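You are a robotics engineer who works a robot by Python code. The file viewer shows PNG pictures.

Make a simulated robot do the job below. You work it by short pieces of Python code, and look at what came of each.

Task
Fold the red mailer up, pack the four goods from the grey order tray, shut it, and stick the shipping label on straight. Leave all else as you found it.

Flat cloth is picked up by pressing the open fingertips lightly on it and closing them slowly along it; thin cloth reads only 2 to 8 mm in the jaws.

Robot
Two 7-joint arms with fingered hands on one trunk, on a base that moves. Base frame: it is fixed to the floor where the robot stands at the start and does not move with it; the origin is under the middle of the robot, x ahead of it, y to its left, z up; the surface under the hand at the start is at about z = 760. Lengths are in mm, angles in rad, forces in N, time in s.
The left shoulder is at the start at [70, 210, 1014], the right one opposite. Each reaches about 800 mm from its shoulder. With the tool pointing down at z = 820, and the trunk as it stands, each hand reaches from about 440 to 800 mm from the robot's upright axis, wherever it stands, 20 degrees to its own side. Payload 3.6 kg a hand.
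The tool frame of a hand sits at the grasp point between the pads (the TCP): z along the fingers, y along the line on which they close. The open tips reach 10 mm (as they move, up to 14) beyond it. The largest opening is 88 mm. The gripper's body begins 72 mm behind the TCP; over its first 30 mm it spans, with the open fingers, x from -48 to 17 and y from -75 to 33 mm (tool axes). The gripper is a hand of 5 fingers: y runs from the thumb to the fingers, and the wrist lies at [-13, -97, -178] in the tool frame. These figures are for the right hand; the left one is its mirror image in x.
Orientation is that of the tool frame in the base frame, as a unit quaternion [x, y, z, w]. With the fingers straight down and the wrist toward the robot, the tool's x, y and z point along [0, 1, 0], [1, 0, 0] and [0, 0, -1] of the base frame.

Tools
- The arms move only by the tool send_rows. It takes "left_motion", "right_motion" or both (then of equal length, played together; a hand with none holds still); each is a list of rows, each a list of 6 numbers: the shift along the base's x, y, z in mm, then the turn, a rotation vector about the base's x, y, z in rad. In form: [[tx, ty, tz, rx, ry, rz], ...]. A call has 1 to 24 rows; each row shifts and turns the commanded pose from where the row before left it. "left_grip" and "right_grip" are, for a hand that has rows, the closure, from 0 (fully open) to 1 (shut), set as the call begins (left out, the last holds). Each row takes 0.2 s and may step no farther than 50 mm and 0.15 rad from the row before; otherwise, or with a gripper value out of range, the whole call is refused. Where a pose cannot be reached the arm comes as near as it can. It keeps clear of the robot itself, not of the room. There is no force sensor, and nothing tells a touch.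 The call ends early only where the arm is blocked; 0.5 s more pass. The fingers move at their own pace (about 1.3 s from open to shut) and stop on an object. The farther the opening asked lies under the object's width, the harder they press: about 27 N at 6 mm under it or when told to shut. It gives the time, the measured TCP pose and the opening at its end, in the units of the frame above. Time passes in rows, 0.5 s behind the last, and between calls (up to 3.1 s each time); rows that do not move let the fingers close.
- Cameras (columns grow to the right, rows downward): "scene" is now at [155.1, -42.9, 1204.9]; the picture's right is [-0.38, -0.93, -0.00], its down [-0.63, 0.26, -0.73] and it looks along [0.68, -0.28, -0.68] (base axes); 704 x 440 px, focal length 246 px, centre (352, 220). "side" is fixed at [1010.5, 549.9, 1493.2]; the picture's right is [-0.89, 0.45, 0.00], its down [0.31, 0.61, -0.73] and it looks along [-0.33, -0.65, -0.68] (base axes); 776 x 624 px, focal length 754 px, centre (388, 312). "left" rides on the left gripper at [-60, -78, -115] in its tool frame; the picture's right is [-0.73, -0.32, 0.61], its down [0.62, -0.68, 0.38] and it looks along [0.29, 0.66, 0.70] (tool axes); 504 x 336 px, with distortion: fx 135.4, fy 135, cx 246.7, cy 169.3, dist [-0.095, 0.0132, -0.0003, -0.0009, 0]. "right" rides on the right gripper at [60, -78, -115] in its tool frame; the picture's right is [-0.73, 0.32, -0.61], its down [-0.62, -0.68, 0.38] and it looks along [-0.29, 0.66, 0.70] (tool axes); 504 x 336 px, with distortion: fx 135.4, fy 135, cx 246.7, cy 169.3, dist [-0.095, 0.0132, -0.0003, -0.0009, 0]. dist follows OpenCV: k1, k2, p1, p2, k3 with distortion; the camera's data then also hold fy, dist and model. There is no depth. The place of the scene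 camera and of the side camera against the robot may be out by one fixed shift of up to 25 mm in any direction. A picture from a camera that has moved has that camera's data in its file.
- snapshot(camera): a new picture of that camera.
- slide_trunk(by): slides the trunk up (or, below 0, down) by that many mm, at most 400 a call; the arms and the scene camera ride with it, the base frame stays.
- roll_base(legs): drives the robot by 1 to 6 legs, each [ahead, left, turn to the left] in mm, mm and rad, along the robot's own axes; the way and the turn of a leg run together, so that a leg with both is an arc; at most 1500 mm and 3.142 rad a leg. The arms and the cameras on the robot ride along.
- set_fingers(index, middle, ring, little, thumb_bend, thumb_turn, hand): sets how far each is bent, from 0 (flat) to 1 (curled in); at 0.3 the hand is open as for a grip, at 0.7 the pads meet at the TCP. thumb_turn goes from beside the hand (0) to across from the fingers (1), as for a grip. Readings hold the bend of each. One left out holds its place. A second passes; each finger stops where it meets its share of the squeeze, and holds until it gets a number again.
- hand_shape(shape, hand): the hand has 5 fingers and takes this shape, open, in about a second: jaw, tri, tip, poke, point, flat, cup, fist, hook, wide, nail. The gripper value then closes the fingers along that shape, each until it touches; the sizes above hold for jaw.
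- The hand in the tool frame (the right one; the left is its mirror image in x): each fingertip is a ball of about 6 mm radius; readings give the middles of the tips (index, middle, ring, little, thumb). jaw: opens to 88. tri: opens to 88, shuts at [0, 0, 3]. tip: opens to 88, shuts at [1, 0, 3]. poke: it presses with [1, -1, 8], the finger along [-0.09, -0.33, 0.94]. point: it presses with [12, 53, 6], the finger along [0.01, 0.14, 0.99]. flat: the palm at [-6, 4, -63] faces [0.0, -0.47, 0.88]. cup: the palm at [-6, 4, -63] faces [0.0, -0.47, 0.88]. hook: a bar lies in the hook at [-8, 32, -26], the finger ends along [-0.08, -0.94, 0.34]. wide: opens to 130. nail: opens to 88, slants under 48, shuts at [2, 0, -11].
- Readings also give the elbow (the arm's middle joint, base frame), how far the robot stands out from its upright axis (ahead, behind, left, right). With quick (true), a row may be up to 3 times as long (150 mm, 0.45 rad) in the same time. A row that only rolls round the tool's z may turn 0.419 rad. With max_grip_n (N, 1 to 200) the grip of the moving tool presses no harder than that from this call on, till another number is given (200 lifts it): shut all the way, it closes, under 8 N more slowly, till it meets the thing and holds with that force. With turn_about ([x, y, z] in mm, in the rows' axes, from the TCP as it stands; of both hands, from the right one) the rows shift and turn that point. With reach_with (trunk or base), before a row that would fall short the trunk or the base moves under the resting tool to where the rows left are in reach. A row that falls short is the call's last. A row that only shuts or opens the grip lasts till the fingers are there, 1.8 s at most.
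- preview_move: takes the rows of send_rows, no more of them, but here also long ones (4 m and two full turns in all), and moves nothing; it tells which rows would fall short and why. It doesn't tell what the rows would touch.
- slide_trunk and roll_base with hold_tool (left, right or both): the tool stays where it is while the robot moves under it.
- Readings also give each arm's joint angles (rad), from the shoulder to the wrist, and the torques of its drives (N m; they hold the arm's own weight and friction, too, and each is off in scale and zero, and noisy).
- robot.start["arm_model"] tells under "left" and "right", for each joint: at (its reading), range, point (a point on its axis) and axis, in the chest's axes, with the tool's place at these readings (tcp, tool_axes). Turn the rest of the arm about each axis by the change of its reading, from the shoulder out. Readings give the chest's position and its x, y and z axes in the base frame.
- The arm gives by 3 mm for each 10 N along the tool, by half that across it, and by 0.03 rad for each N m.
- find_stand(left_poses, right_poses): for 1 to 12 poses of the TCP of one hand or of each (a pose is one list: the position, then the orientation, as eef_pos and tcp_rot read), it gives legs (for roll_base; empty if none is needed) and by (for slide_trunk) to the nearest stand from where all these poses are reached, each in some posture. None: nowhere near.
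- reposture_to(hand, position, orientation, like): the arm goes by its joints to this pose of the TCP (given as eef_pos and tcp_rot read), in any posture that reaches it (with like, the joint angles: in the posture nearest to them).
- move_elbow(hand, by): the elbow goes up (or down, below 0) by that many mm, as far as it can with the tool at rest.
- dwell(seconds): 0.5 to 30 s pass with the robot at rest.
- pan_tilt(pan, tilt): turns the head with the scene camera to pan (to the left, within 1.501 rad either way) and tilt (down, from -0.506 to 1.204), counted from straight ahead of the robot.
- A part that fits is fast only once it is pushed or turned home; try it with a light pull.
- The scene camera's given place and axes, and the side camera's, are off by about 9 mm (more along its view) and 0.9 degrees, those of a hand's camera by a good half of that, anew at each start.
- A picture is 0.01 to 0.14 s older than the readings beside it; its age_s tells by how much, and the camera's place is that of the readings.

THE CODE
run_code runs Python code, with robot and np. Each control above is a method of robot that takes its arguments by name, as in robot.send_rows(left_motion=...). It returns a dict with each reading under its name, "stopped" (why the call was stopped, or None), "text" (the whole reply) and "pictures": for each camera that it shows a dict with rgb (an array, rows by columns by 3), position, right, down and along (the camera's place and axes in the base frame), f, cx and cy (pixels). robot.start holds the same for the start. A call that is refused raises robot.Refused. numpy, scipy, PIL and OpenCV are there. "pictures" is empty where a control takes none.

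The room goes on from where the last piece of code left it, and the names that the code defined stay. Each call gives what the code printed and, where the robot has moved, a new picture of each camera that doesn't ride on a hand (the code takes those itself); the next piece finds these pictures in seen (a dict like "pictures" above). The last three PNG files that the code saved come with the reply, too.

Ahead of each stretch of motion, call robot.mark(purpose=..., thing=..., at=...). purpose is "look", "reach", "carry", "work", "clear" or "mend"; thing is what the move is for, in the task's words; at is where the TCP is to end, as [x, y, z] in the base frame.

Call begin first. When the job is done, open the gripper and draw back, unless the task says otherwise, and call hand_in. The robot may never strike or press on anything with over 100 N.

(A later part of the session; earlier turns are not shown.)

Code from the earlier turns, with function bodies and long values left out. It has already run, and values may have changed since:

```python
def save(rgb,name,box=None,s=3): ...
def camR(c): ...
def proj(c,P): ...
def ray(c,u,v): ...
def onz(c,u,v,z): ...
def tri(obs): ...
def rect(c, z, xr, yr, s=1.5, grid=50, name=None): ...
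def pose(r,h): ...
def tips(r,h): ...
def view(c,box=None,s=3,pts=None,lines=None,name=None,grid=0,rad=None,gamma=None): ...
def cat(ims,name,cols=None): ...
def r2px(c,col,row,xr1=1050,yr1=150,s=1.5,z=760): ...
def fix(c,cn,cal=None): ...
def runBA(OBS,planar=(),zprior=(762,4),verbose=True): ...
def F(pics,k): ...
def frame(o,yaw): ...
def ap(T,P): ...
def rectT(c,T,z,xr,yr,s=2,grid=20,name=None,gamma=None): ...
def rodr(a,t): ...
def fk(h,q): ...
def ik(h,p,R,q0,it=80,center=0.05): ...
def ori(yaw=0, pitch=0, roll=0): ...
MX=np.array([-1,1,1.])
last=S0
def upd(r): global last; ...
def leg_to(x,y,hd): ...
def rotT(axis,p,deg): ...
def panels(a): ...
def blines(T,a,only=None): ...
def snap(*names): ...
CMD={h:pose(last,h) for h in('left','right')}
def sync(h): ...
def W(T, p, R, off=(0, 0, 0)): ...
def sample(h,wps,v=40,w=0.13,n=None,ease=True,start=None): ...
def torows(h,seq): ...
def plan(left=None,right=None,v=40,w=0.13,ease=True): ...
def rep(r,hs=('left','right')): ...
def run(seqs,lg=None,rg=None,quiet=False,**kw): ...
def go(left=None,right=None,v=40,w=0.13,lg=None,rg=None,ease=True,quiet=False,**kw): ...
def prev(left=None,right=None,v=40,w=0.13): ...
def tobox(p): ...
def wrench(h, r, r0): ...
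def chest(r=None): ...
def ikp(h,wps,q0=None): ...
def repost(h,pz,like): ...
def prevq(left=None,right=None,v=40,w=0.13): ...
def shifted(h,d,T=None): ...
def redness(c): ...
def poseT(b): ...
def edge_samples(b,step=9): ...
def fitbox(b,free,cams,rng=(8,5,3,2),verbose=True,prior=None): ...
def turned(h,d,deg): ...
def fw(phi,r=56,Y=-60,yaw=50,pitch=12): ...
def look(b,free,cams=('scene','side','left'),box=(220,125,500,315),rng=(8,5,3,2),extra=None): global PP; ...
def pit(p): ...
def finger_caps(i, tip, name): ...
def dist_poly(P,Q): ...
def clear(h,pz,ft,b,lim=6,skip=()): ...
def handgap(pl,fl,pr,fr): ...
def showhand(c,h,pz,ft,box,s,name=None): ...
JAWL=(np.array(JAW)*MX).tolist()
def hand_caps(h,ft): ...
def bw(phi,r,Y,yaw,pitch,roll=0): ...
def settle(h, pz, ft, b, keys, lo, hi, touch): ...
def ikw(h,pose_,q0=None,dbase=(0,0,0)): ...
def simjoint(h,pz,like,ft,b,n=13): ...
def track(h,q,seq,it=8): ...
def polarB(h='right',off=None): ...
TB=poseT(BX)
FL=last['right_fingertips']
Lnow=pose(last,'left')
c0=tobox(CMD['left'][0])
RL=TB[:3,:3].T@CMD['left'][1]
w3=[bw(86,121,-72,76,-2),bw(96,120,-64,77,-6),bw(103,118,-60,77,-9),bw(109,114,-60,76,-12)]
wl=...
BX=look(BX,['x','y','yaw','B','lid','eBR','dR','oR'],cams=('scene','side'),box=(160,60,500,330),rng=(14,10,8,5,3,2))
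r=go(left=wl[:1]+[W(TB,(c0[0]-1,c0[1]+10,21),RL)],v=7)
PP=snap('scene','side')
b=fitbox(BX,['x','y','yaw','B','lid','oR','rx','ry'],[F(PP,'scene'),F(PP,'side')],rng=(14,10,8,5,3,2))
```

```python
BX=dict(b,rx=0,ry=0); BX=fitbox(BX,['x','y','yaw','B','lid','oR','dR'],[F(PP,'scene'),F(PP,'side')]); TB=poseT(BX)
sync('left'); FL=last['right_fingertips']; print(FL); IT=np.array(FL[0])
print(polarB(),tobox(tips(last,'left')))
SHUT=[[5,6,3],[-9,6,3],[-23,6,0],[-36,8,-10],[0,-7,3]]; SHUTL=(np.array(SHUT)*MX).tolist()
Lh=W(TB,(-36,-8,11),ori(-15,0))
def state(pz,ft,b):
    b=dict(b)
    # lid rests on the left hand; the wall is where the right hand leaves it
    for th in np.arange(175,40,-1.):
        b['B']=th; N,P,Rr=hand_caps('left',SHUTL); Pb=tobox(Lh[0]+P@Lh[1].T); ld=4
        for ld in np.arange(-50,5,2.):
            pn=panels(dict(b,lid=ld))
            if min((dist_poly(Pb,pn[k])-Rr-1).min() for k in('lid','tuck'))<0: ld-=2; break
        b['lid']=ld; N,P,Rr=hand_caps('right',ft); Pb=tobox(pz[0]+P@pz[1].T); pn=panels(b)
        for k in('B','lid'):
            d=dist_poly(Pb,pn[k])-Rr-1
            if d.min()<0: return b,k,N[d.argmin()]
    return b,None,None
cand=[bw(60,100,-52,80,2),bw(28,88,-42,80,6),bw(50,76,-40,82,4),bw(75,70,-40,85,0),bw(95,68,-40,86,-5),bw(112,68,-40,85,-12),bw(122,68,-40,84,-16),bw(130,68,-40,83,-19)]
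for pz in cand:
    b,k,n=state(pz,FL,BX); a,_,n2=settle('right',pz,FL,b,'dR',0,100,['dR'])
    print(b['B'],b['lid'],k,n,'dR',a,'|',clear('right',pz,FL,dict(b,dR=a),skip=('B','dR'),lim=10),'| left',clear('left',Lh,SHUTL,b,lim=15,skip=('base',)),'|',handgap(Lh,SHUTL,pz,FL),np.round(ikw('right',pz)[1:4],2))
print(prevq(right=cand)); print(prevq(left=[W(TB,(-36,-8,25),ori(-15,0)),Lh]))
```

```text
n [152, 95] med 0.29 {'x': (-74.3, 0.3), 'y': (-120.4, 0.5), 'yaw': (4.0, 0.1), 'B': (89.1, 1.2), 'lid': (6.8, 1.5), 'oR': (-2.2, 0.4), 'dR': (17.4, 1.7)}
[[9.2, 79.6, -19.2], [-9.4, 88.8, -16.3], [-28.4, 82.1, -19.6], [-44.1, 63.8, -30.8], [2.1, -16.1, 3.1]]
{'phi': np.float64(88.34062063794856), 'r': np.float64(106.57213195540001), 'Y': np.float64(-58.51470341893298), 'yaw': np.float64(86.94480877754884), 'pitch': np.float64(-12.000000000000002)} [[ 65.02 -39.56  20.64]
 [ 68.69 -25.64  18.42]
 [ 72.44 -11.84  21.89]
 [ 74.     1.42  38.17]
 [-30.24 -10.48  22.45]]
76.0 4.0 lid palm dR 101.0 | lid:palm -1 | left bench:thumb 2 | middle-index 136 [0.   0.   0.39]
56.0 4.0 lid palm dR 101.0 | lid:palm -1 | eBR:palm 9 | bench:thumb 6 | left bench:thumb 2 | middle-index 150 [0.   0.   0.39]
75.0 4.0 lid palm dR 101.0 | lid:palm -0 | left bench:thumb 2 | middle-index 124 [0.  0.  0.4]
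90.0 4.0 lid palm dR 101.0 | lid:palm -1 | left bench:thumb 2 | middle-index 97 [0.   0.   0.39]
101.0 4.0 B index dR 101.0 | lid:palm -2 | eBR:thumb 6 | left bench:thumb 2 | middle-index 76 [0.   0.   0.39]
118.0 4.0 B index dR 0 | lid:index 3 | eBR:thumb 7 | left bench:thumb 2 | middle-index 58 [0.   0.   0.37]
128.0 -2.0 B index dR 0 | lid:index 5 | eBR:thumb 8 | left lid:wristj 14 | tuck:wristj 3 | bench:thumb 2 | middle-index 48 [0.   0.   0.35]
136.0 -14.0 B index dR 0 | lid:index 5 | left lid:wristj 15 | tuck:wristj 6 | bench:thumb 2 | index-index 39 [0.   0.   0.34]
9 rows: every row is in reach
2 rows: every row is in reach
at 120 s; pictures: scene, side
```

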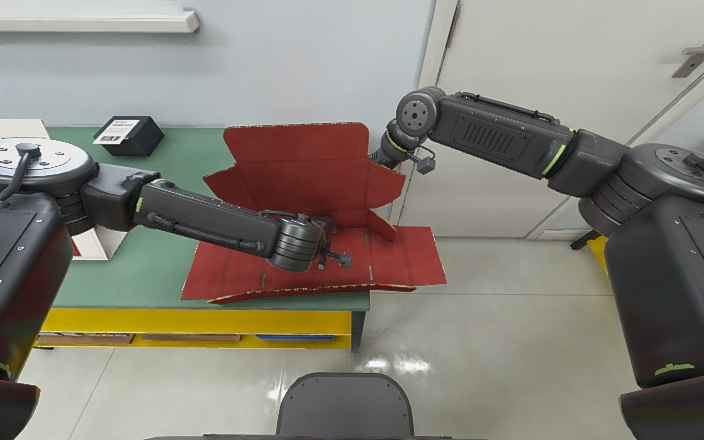

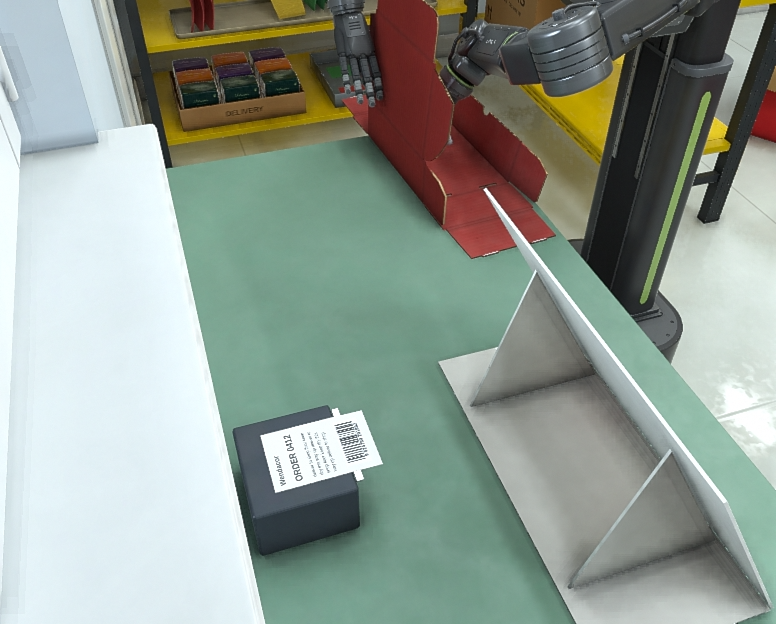

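```python
robot.mark(purpose='mend',thing='red mailer back wall',at=bw(26,96,-42,80,6)[0].tolist())
r=go(right=[bw(62,103,-56,82,0),bw(40,100,-50,80,4),bw(26,96,-42,80,6)],v=22)
r=go(left=[W(TB,(-10,-15,26),ori(-15,0)),W(TB,(-36,-8,27),ori(-15,0))],v=7,lg=1.0)
print(r['left_bend'],r['left_fingertips'],r['right_bend'])
BX.update(B=55,lid=0,dR=5)
BX=look(BX,['x','y','yaw','B','lid','eBR','dR','oR'],cams=('scene','side'),box=(160,60,500,330),rng=(14,10,8,5,3,2))
```

```text
right tcp(box) [ 162.91 -119.8    15.79] err [-0.53 -0.22  1.12] rot err [-0.  0.  0.] open 84.1 q [1.154, 0.422, -1.346, 1.08, 1.862, -0.986, -1.082] tau [14.48, 2.18, 4.77, 1.74, 0.44, 0.35, 0.09]
left tcp(box) [-35.92  -8.32  25.49] err [ 0.08 -0.32 -1.51] rot err [0.   0.   0.01] open 17.5 q [1.573, 0.501, -2.14, 2.344, 0.499, -1.36, 1.95] tau [12.06, -0.98, 5.5, 1.52, -0.3, -0.21, -0.07]
[0.64, 0.64, 0.63, 0.62, 0.6, 1.0] [[-4.4, 13.0, 3.7], [9.6, 13.1, 3.1], [22.8, 13.9, 0.2], [35.6, 15.9, -10.5], [0.1, -16.7, 2.4]] [0.0, 0.0, 0.0, 0.0, 0.06, 1.0]
n [164, 120] med 0.36 {'x': (-89.5, 0.3), 'y': (-108.2, 0.5), 'yaw': (-0.6, 0.1), 'B': (53.5, 0.5), 'lid': (0.0, 0.7), 'eBR': (45.5, 1.4), 'dR': (18.6, 1.2), 'oR': (-1.3, 0.6)}
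at 126 s; pictures: scene, side, a.png, b.png, c.png
```

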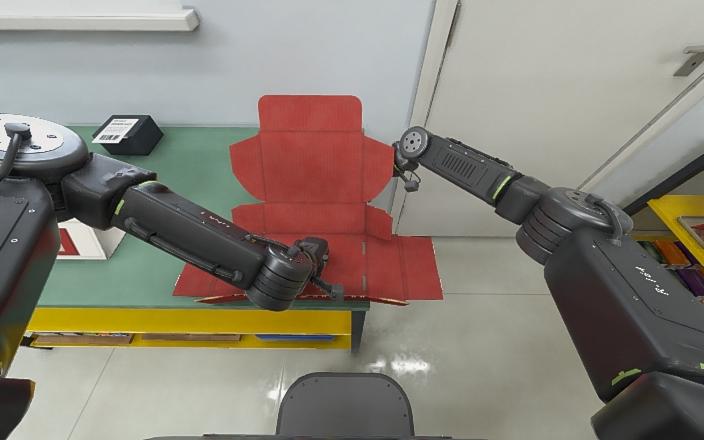

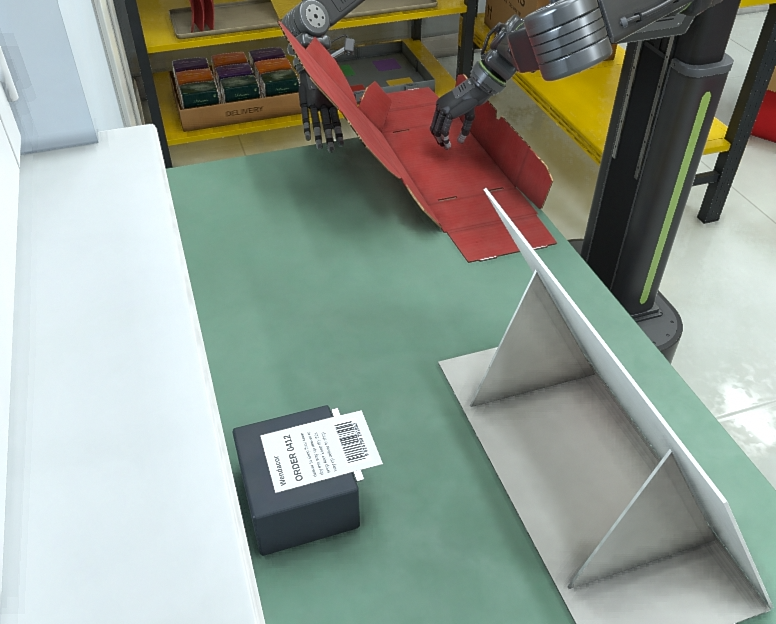

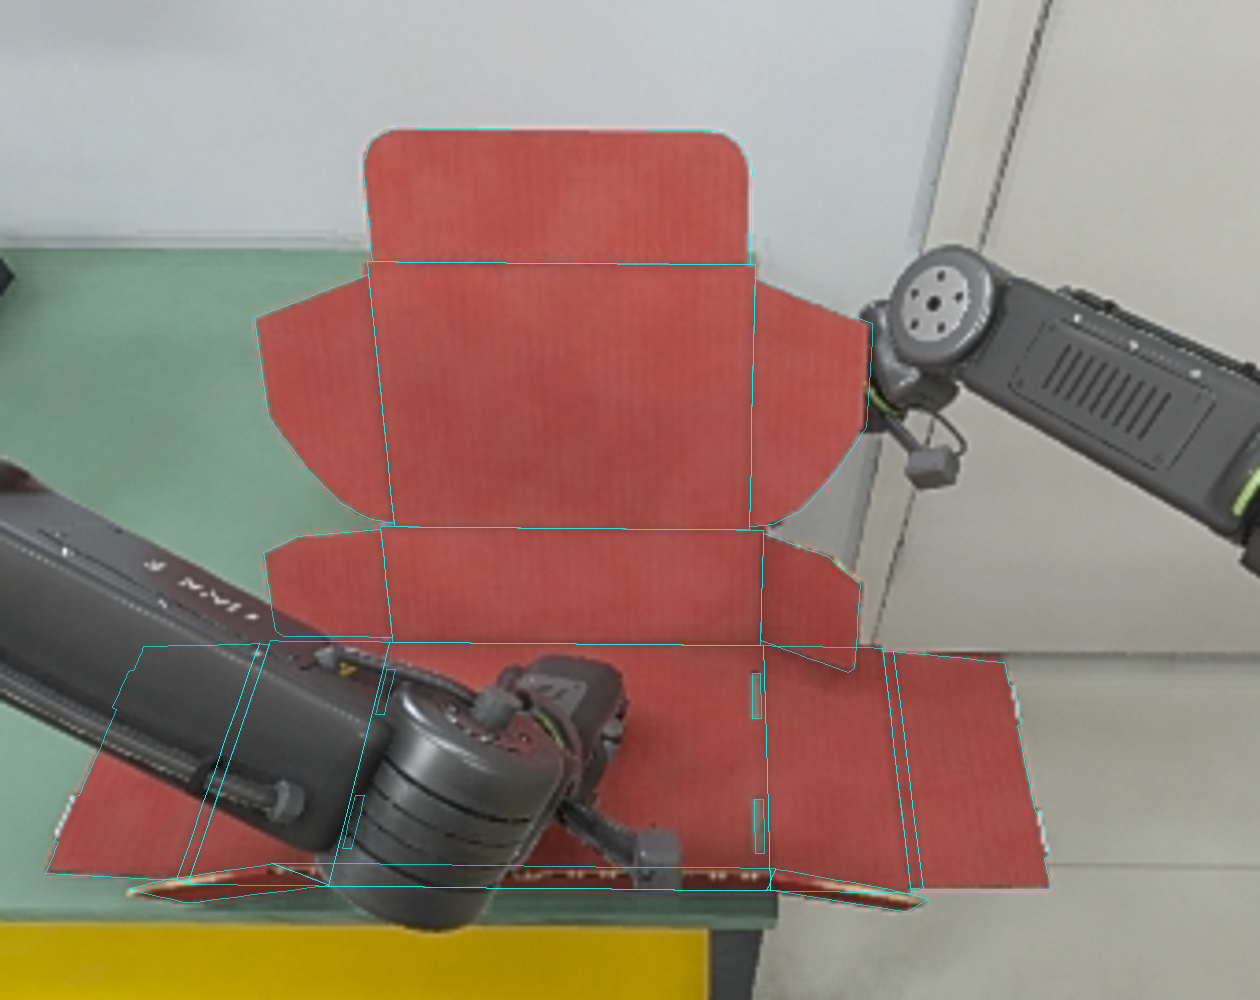

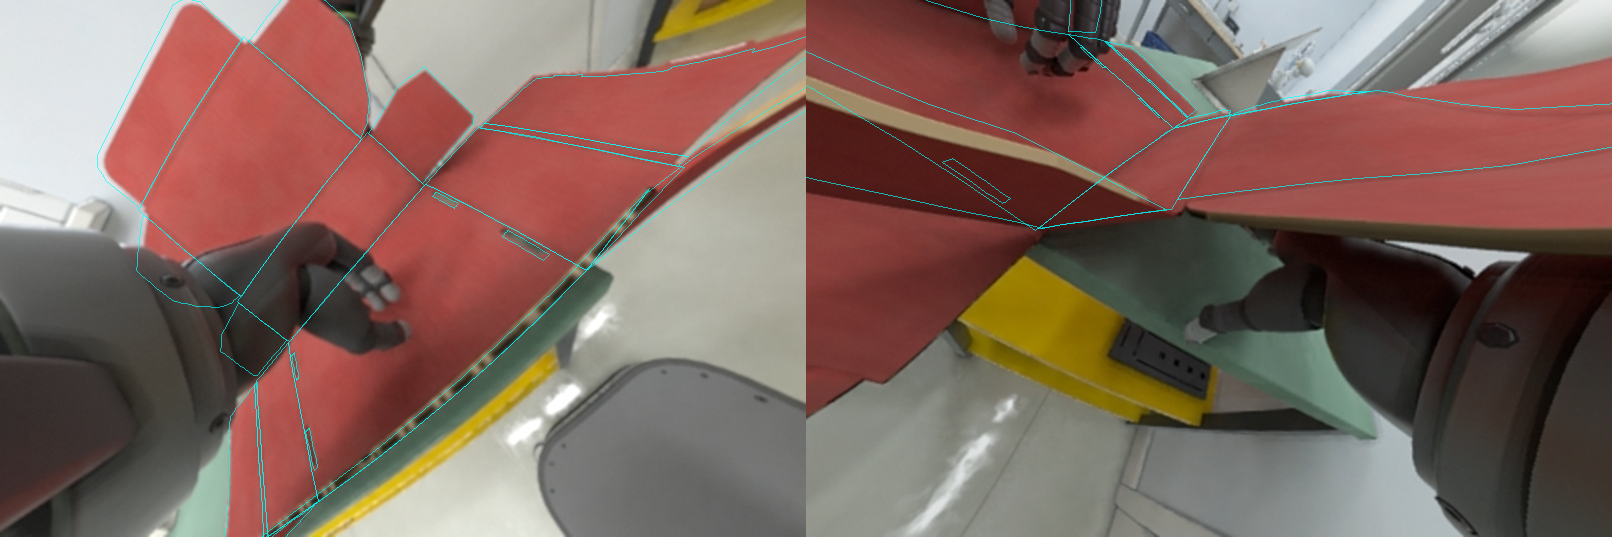

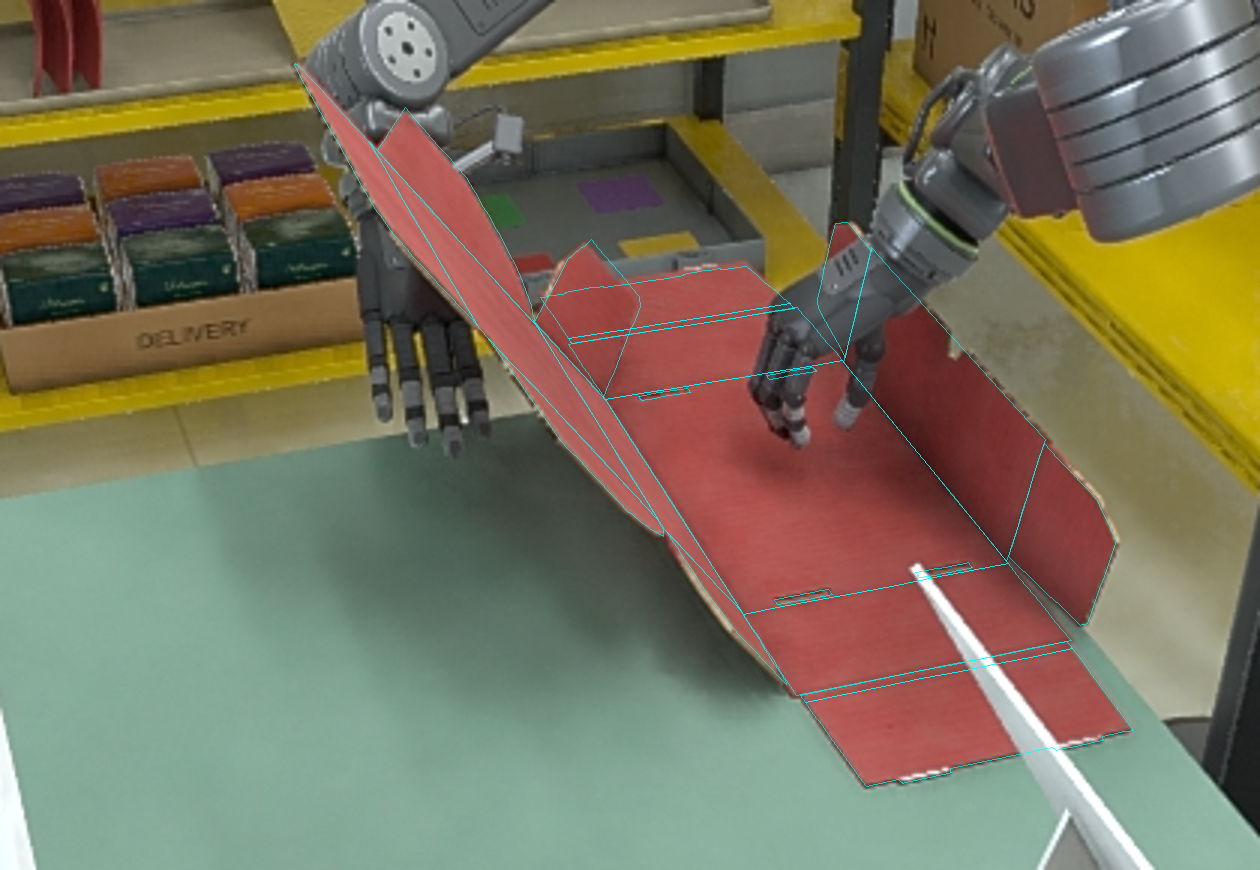

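```python
TB=poseT(BX); FL=last['right_fingertips']; IT=np.array(FL[0]); print(FL,tobox(tips(last,'right')),polarB())
print('left',tobox(CMD['left'][0]))
Lh=W(TB,(-33,-12,11),ori(-18,0))
cand=[bw(34,92,-48,84,5),bw(52,77,-45,85,3),bw(75,70,-45,87,0),bw(95,68,-45,88,-5),bw(112,68,-45,87,-12),bw(122,68,-45,86,-16),bw(130,68,-45,85,-19)]
for pz in cand:
    b,k,n=state(pz,FL,BX)
    print(b['B'],b['lid'],k,n,'|',clear('right',pz,FL,dict(b,dR=20),skip=('B',),lim=10),'| left',clear('left',Lh,SHUTL,b,lim=15,skip=('base',)),'|',handgap(Lh,SHUTL,pz,FL),np.round(ikw('right',pz)[1:4],2))
print(prevq(right=cand)); print(prevq(left=[W(TB,(-33,-12,25),ori(-18,0)),W(TB,(-33,-12,3),ori(-18,0))],v=8))
```

```text
[[10.3, 81.1, -21.8], [-9.4, 88.8, -16.3], [-28.4, 82.1, -19.6], [-44.1, 63.8, -30.8], [2.2, -16.2, 3.5]] [[ 184.39  -39.51   46.06]
 [ 204.74  -33.1    41.33]
 [ 223.03  -41.8    43.86]
 [ 236.94  -62.52   53.04]
 [ 183.81 -133.98   10.73]] {'phi': np.float64(23.42126549605241), 'r': np.float64(112.77352873458904), 'Y': np.float64(-39.1608663162429), 'yaw': np.float64(84.58722605068034), 'pitch': np.float64(6.000000000000001)}
left [-19.89 -22.89  27.  ]
54.0 4.0 lid palm | lid:palm -0 | dR:wrist -15 | left bench:thumb 2 | middle-index 147 [0.   0.   0.42]
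72.0 4.0 lid palm | lid:palm -1 | dR:palm -1 | left bench:thumb 2 | middle-index 120 [0.   0.   0.44]
88.0 4.0 lid palm | lid:palm -1 | dR:palm -1 | left bench:thumb 2 | middle-index 95 [0.   0.   0.43]
101.0 4.0 B index | lid:index 1 | dR:cam -2 | left bench:thumb 2 | middle-index 74 [0.   0.   0.42]
118.0 4.0 B index | lid:index 4 | left bench:thumb 2 | middle-index 56 [0.   0.   0.39]
128.0 -4.0 B index | lid:index 5 | left lid:wristj 14 | tuck:wristj 6 | bench:thumb 2 | middle-index 45 [0.   0.   0.37]
136.0 -14.0 B index | lid:index 6 | left lid:wristj 10 | tuck:wristj 2 | bench:thumb 2 | middle-index 37 [0.   0.   0.35]
6 rows: every row is in reach
6 rows: every row is in reach
at 126 s; pictures: scene, side
```

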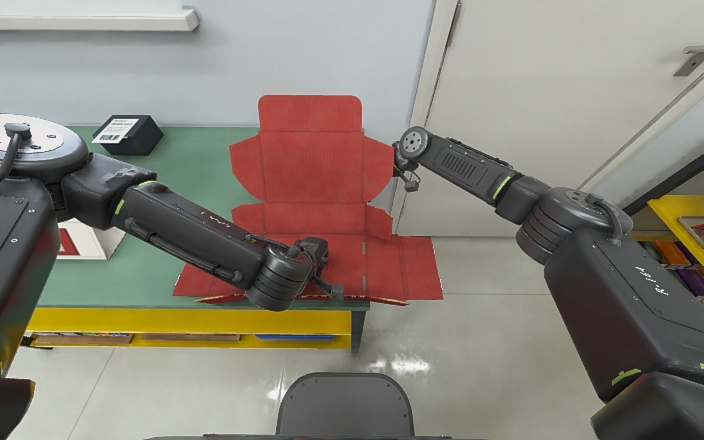

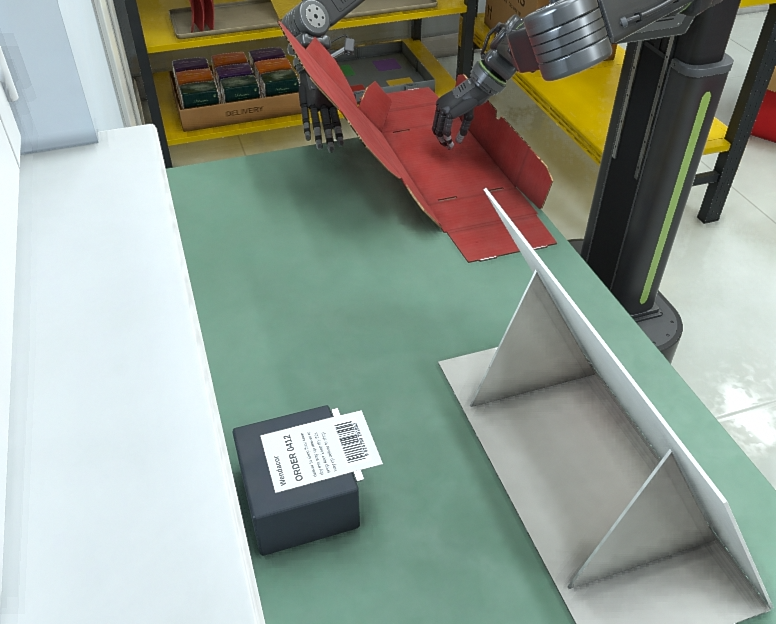

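```python
robot.mark(purpose='work',thing='red mailer back wall',at=bw(130,68,-54,86,-19)[0].tolist())
r=go(left=[W(TB,(-33,-20,20),ori(-18,0)),W(TB,(-33,-20,3),ori(-18,0))],v=8)
print(r['left_bend'],r['left_fingertips'])
w4=[bw(34,92,-52,85,5),bw(52,77,-54,86,3),bw(75,70,-54,88,0),bw(95,68,-54,89,-5),bw(104,68,-54,88,-8),bw(112,68,-54,88,-12)]
r=go(right=w4,v=12)
rep(r,['left'])
BX.update(B=118,lid=0,dR=10,oR=-18)
BX=look(BX,['x','y','yaw','B','lid','eBR','dR','oR'],cams=('scene','side'),box=(160,100,500,350),rng=(14,10,8,5,3,2))
```

```text
left tcp(box) [-32.14 -21.34  10.99] err [ 0.86 -1.34  7.99] rot err [-0.01 -0.01 -0.  ] open 0.3 q [1.555, 0.527, -2.21, 2.354, 0.379, -1.267, 1.883] tau [3.7, -0.97, -0.94, 1.46, 1.89, 0.8, -0.22]
[0.72, 0.72, 0.71, 0.71, 0.76, 1.0] [[-4.7, -1.8, 2.1], [8.5, 1.2, 1.2], [23.5, 3.1, -0.1], [34.7, 4.5, -10.1], [1.1, 2.1, 0.6]]
right tcp(box) [  66.15 -140.81   61.29] err [ 2.75 -2.64  2.7 ] rot err [ 0.   -0.   -0.02] open 84.5 q [1.351, 0.665, -1.564, 1.791, 1.548, -1.075, -0.428] tau [9.93, -0.18, 3.72, 3.96, 1.45, -0.33, -0.3]
left tcp(box) [-32.01 -22.74  11.29] err [ 0.99 -2.74  8.29] rot err [-0.01 -0.01 -0.  ] open 0.3 q [1.557, 0.527, -2.208, 2.358, 0.382, -1.269, 1.883] tau [3.38, -0.52, -1.51, 0.33, 1.8, 0.57, -0.23]
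n [128, 126] med 0.23 {'x': (-89.2, 0.3), 'y': (-109.2, 0.6), 'yaw': (-0.6, 0.1), 'B': (109.7, 0.7), 'lid': (1.7, 0.9), 'eBR': (222.1, 1.4), 'dR': (15.3, 1.0), 'oR': (-17.4, 0.4)}
at 131 s; pictures: scene, side, a.png, b.png, c.png
```

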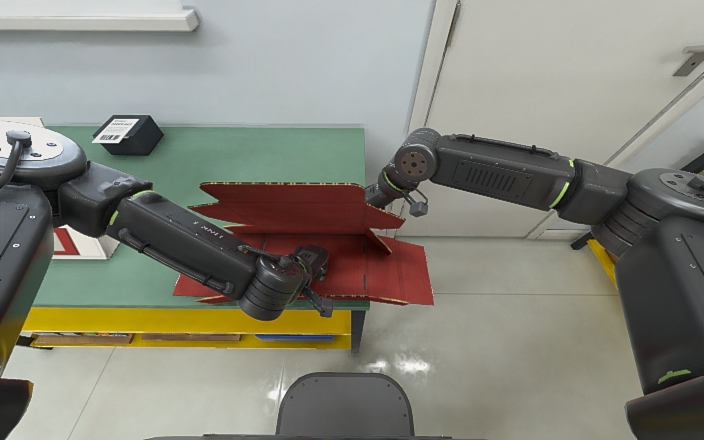

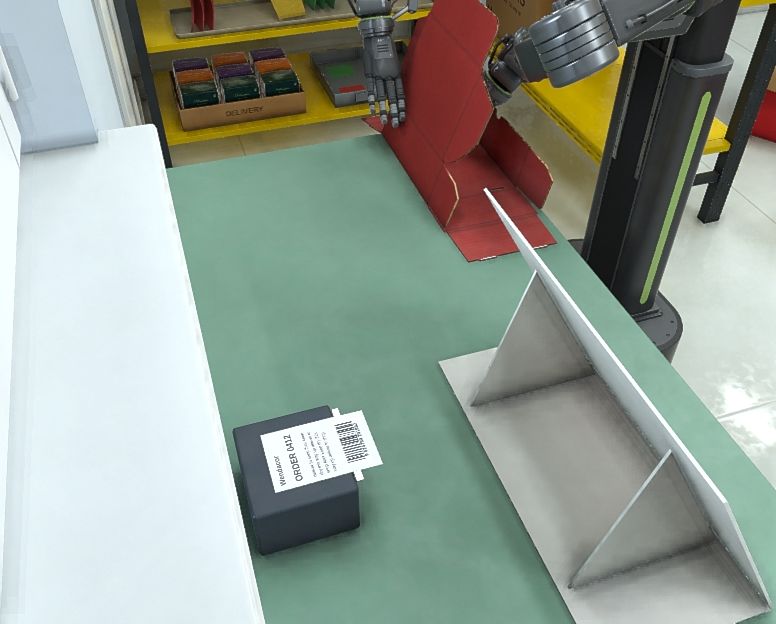

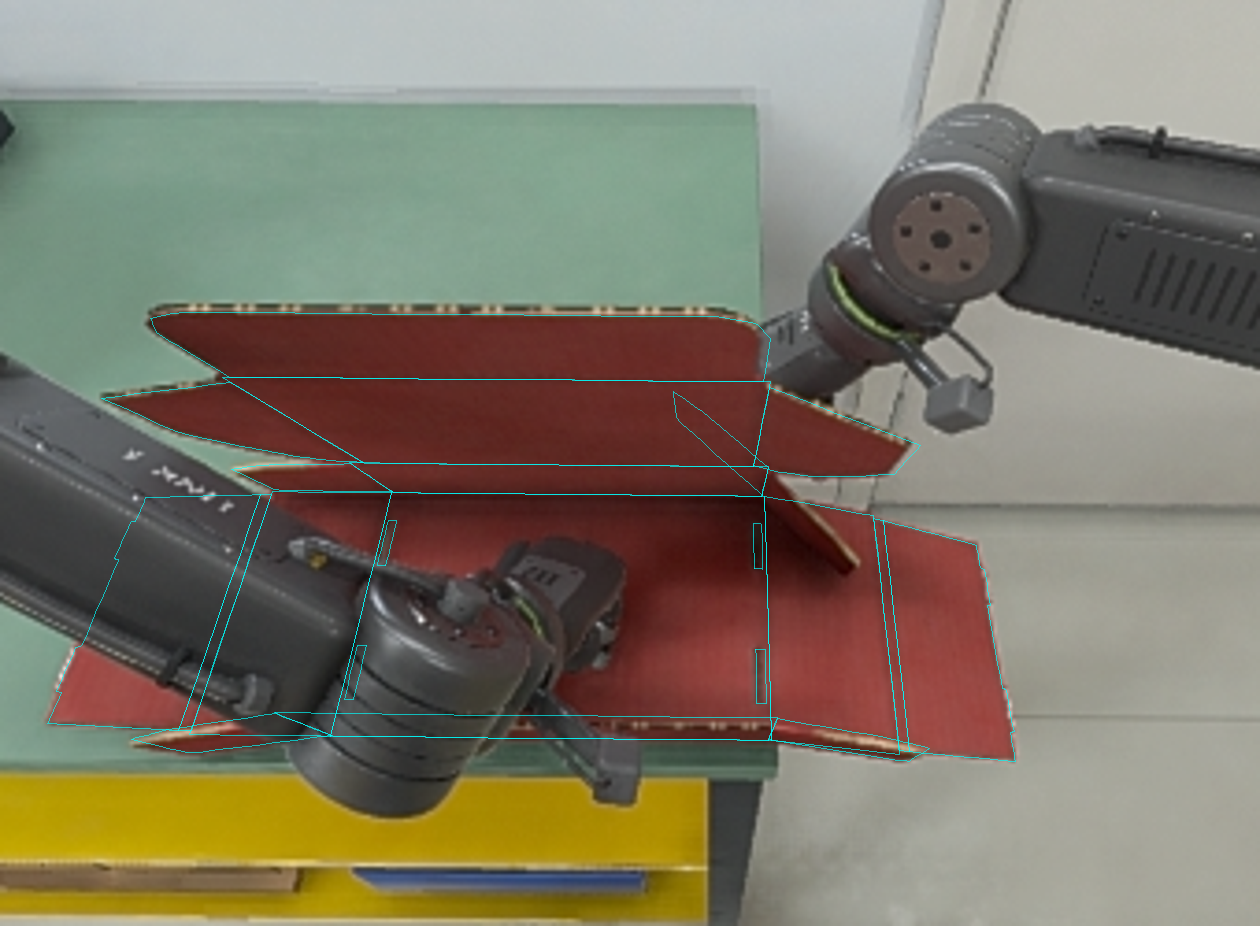

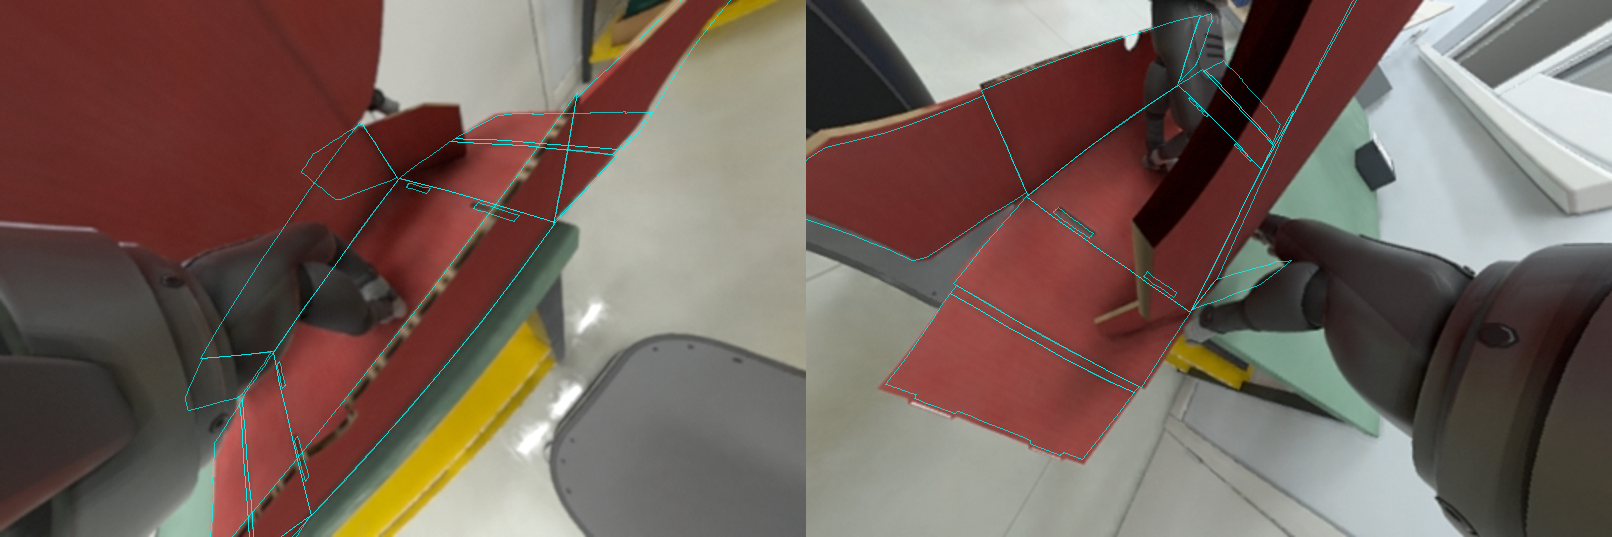

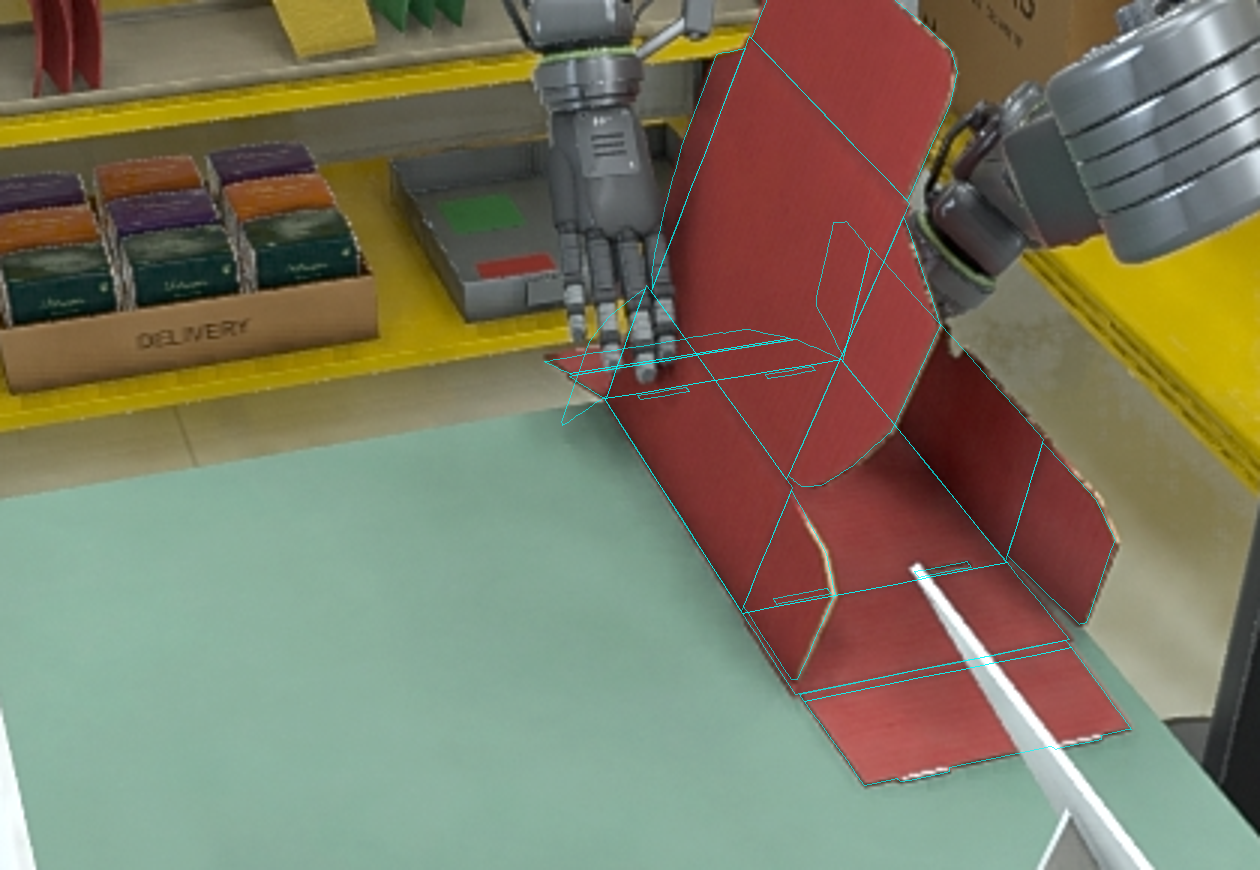

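```python
BX['eBR']=45
def step(phis,r_=68,Y=-54):
    r=go(right=[bw(p,r_,Y,87,np.interp(p,[112,130,150],[-12,-19,-24])) for p in phis],v=6,ease=False)
    print(tobox(tips(r,'right'))[:2],r['right_bend'])
step([118,124])
BX.update(B=120,oR=-26)
BX=look(BX,['x','y','yaw','B','lid','dR','oR'],cams=('scene','side'),box=(160,100,500,350),rng=(10,8,5,3,2))
```

```text
right tcp(box) [  51.08 -139.09   62.59] err [ 1.71 -0.72  3.84] rot err [ 0.   -0.   -0.02] open 85.1 q [1.398, 0.642, -1.616, 1.841, 1.504, -1.119, -0.312] tau [9.07, 0.32, 2.98, 2.78, 1.33, -0.82, -0.37]
[[ 46.92 -54.09  58.32]
 [ 67.17 -50.25  53.12]] [0.0, 0.0, 0.0, 0.0, 0.07, 1.0]
n [80, 132] med 0.25 {'x': (-89.3, 0.3), 'y': (-109.3, 0.6), 'yaw': (-0.6, 0.1), 'B': (130.3, 1.5), 'lid': (-16.6, 2.0), 'dR': (12.8, 1.5), 'oR': (-7.7, 0.5)}
at 132 s; pictures: scene, side, a.png, b.png, c.png
```

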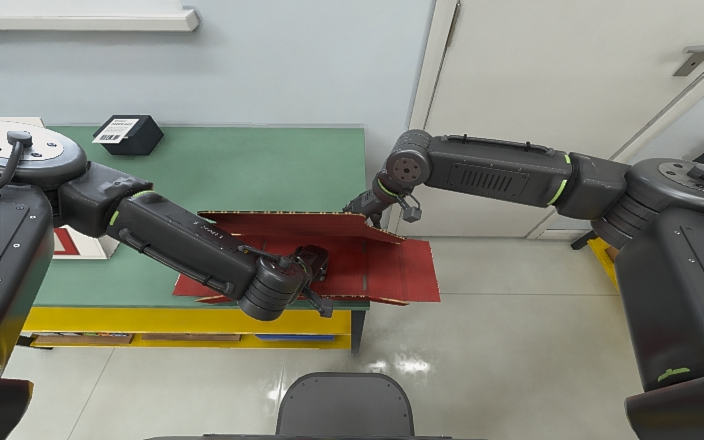

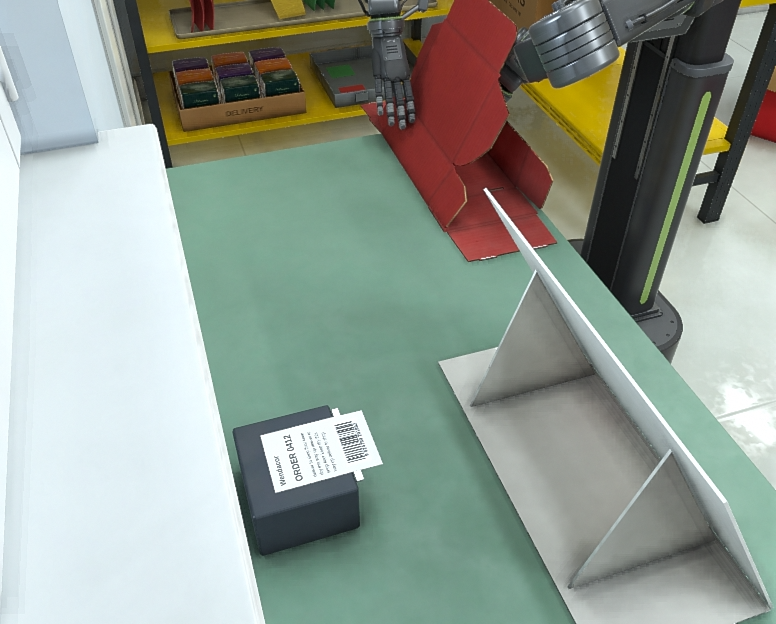

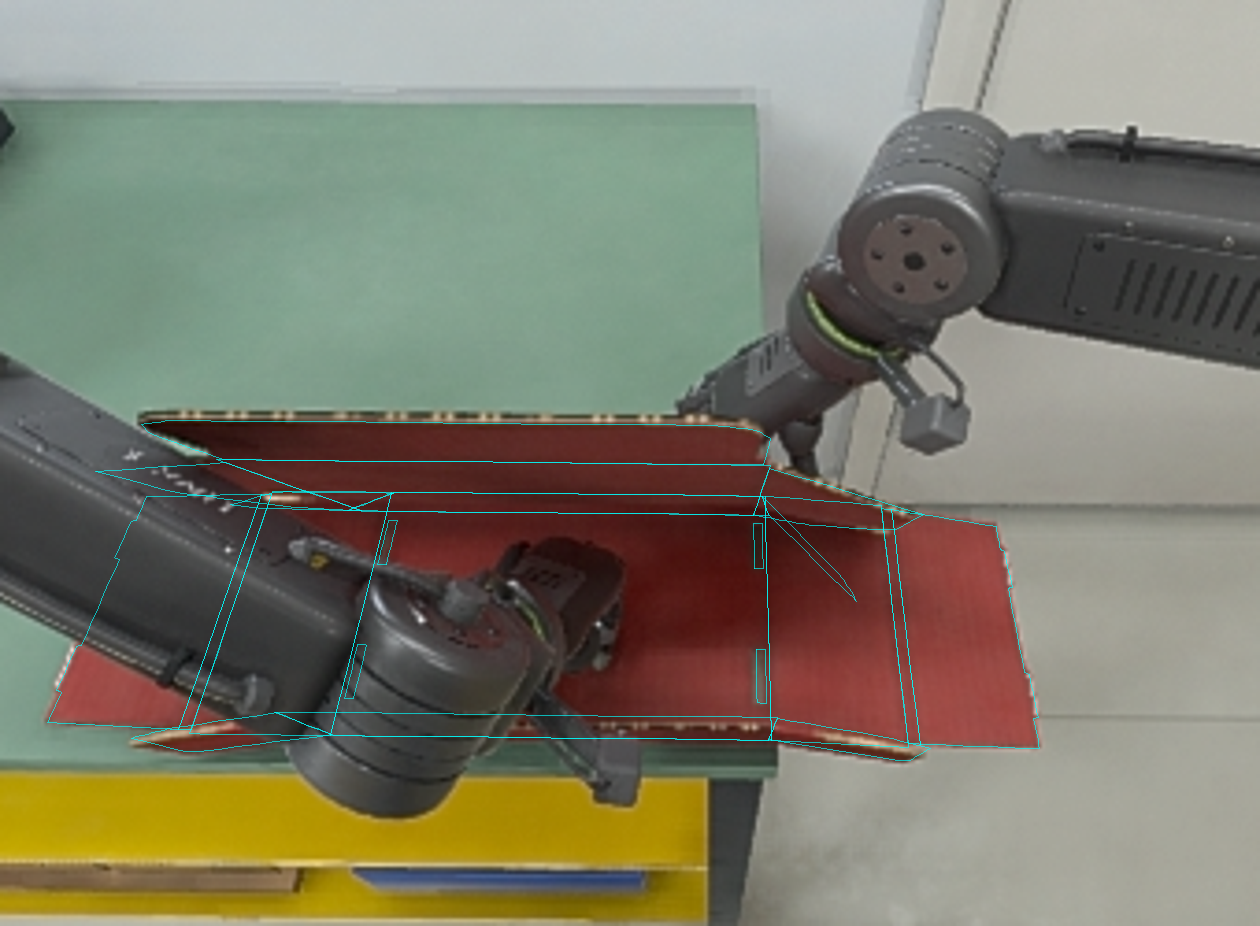

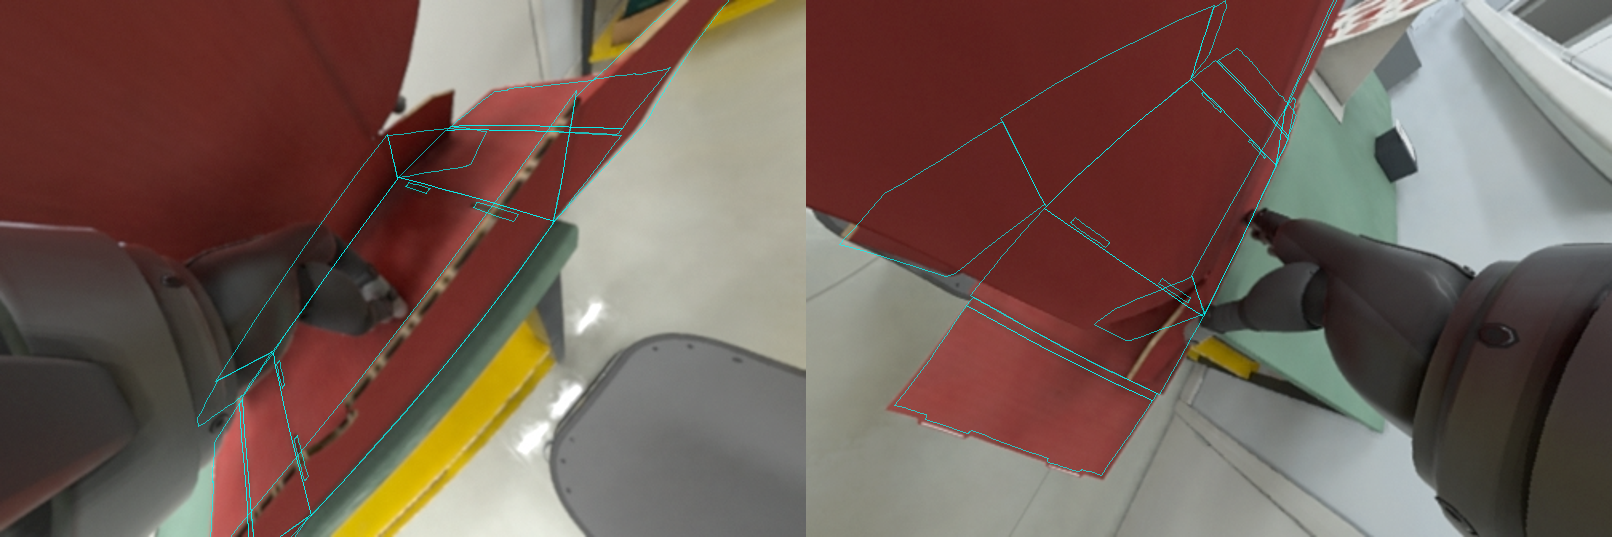

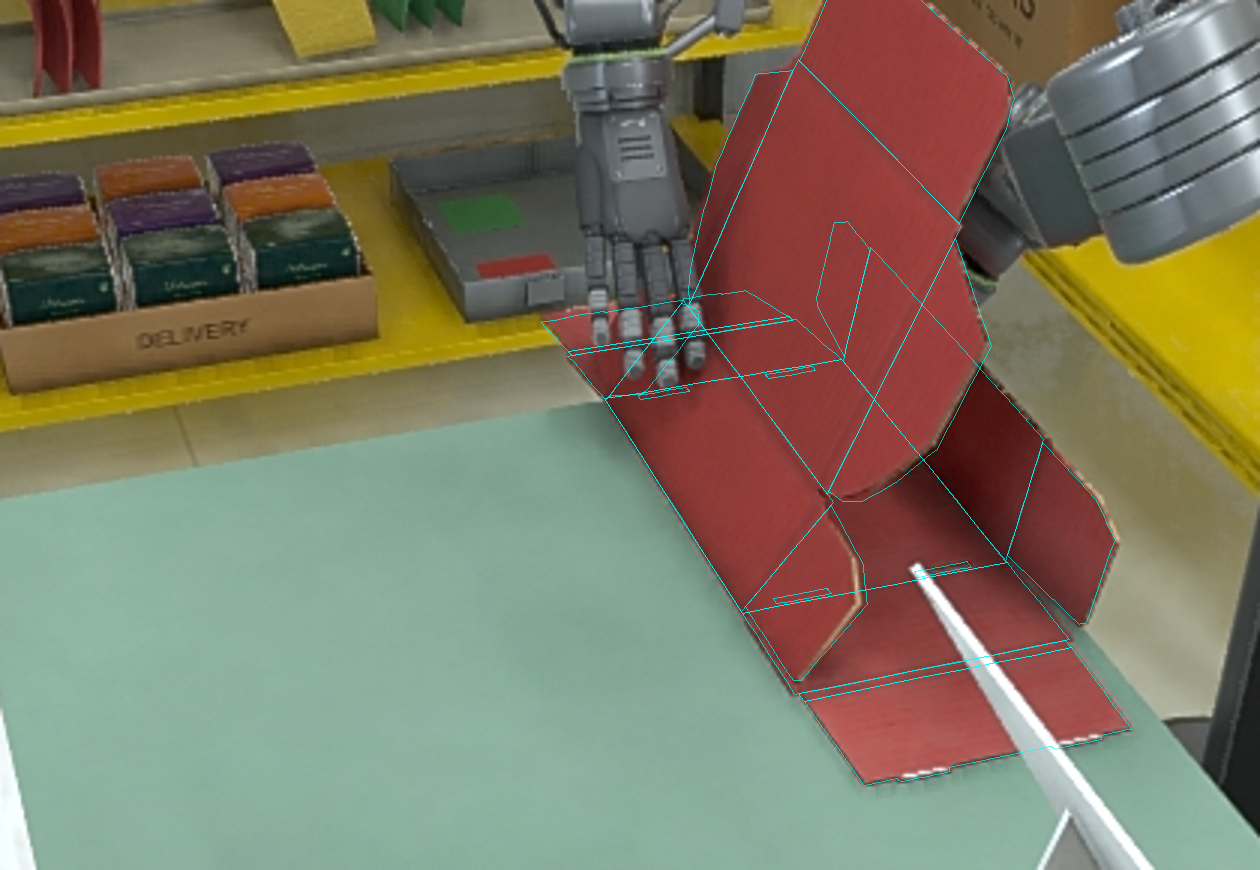

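```python
import inspect
names=['go','prevq','look','fitbox','panels','bw','step','polarB','clear','handgap','W','ori','poseT','view','snap','F','settle','state','repost','shifted','turned','ikw','tips','pose','sample','rep','rectT','tobox','blines']
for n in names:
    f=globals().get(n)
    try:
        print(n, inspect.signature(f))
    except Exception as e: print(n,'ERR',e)
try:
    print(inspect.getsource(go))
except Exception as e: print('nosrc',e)
print(BX)
print(last['text'][:3000])
look(BX,['B','lid','eBR','dR','oR'],box=(160,100,500,350))
```

```text
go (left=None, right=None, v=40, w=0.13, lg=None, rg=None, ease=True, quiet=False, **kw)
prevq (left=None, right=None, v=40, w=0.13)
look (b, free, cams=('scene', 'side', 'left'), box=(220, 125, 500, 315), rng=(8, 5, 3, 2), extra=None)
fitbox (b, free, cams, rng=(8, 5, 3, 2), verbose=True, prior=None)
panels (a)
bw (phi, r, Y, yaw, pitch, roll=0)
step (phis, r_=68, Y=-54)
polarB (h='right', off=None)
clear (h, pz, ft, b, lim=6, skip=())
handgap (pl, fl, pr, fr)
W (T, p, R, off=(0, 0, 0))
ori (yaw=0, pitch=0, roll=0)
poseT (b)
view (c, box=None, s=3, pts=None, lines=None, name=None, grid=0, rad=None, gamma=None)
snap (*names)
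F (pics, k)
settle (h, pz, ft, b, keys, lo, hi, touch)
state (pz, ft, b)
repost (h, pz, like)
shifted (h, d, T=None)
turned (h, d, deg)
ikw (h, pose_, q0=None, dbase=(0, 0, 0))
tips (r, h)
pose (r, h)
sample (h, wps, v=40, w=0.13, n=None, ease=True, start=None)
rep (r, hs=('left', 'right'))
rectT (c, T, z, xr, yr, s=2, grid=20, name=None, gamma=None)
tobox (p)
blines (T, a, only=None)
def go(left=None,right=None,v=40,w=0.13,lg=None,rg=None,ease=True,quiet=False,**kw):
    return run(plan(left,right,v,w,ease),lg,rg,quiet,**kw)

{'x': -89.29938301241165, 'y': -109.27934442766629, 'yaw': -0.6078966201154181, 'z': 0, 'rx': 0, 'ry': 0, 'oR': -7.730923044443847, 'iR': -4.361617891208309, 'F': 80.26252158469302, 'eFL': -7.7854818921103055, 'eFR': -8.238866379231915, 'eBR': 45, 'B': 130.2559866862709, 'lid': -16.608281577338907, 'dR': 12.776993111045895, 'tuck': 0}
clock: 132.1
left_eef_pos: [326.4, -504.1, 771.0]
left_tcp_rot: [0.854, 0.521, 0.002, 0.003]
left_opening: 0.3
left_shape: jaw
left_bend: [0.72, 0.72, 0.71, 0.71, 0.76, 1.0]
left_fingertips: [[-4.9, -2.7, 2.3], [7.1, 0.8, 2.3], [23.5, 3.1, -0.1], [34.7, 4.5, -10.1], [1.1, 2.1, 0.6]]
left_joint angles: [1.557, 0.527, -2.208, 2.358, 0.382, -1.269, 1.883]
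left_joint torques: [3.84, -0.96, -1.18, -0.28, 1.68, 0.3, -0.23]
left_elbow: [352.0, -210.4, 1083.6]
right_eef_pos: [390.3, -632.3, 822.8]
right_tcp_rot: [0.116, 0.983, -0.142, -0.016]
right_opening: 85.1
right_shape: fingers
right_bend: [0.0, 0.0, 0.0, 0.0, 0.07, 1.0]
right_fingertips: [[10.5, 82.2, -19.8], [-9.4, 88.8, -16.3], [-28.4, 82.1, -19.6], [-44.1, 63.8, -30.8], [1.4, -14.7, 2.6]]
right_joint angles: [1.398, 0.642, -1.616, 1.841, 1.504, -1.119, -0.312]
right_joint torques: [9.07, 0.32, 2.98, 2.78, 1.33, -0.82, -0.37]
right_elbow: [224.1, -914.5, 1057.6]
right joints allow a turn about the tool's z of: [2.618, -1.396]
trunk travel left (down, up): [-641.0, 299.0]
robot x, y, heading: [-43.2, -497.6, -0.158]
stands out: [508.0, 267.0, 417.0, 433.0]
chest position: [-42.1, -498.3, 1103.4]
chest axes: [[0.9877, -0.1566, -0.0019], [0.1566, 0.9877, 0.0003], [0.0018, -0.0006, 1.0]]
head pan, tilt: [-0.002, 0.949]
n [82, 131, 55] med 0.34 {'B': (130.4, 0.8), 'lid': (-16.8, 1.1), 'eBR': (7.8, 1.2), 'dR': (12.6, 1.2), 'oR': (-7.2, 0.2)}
at 132 s; pictures: a.png, b.png, c.png
```

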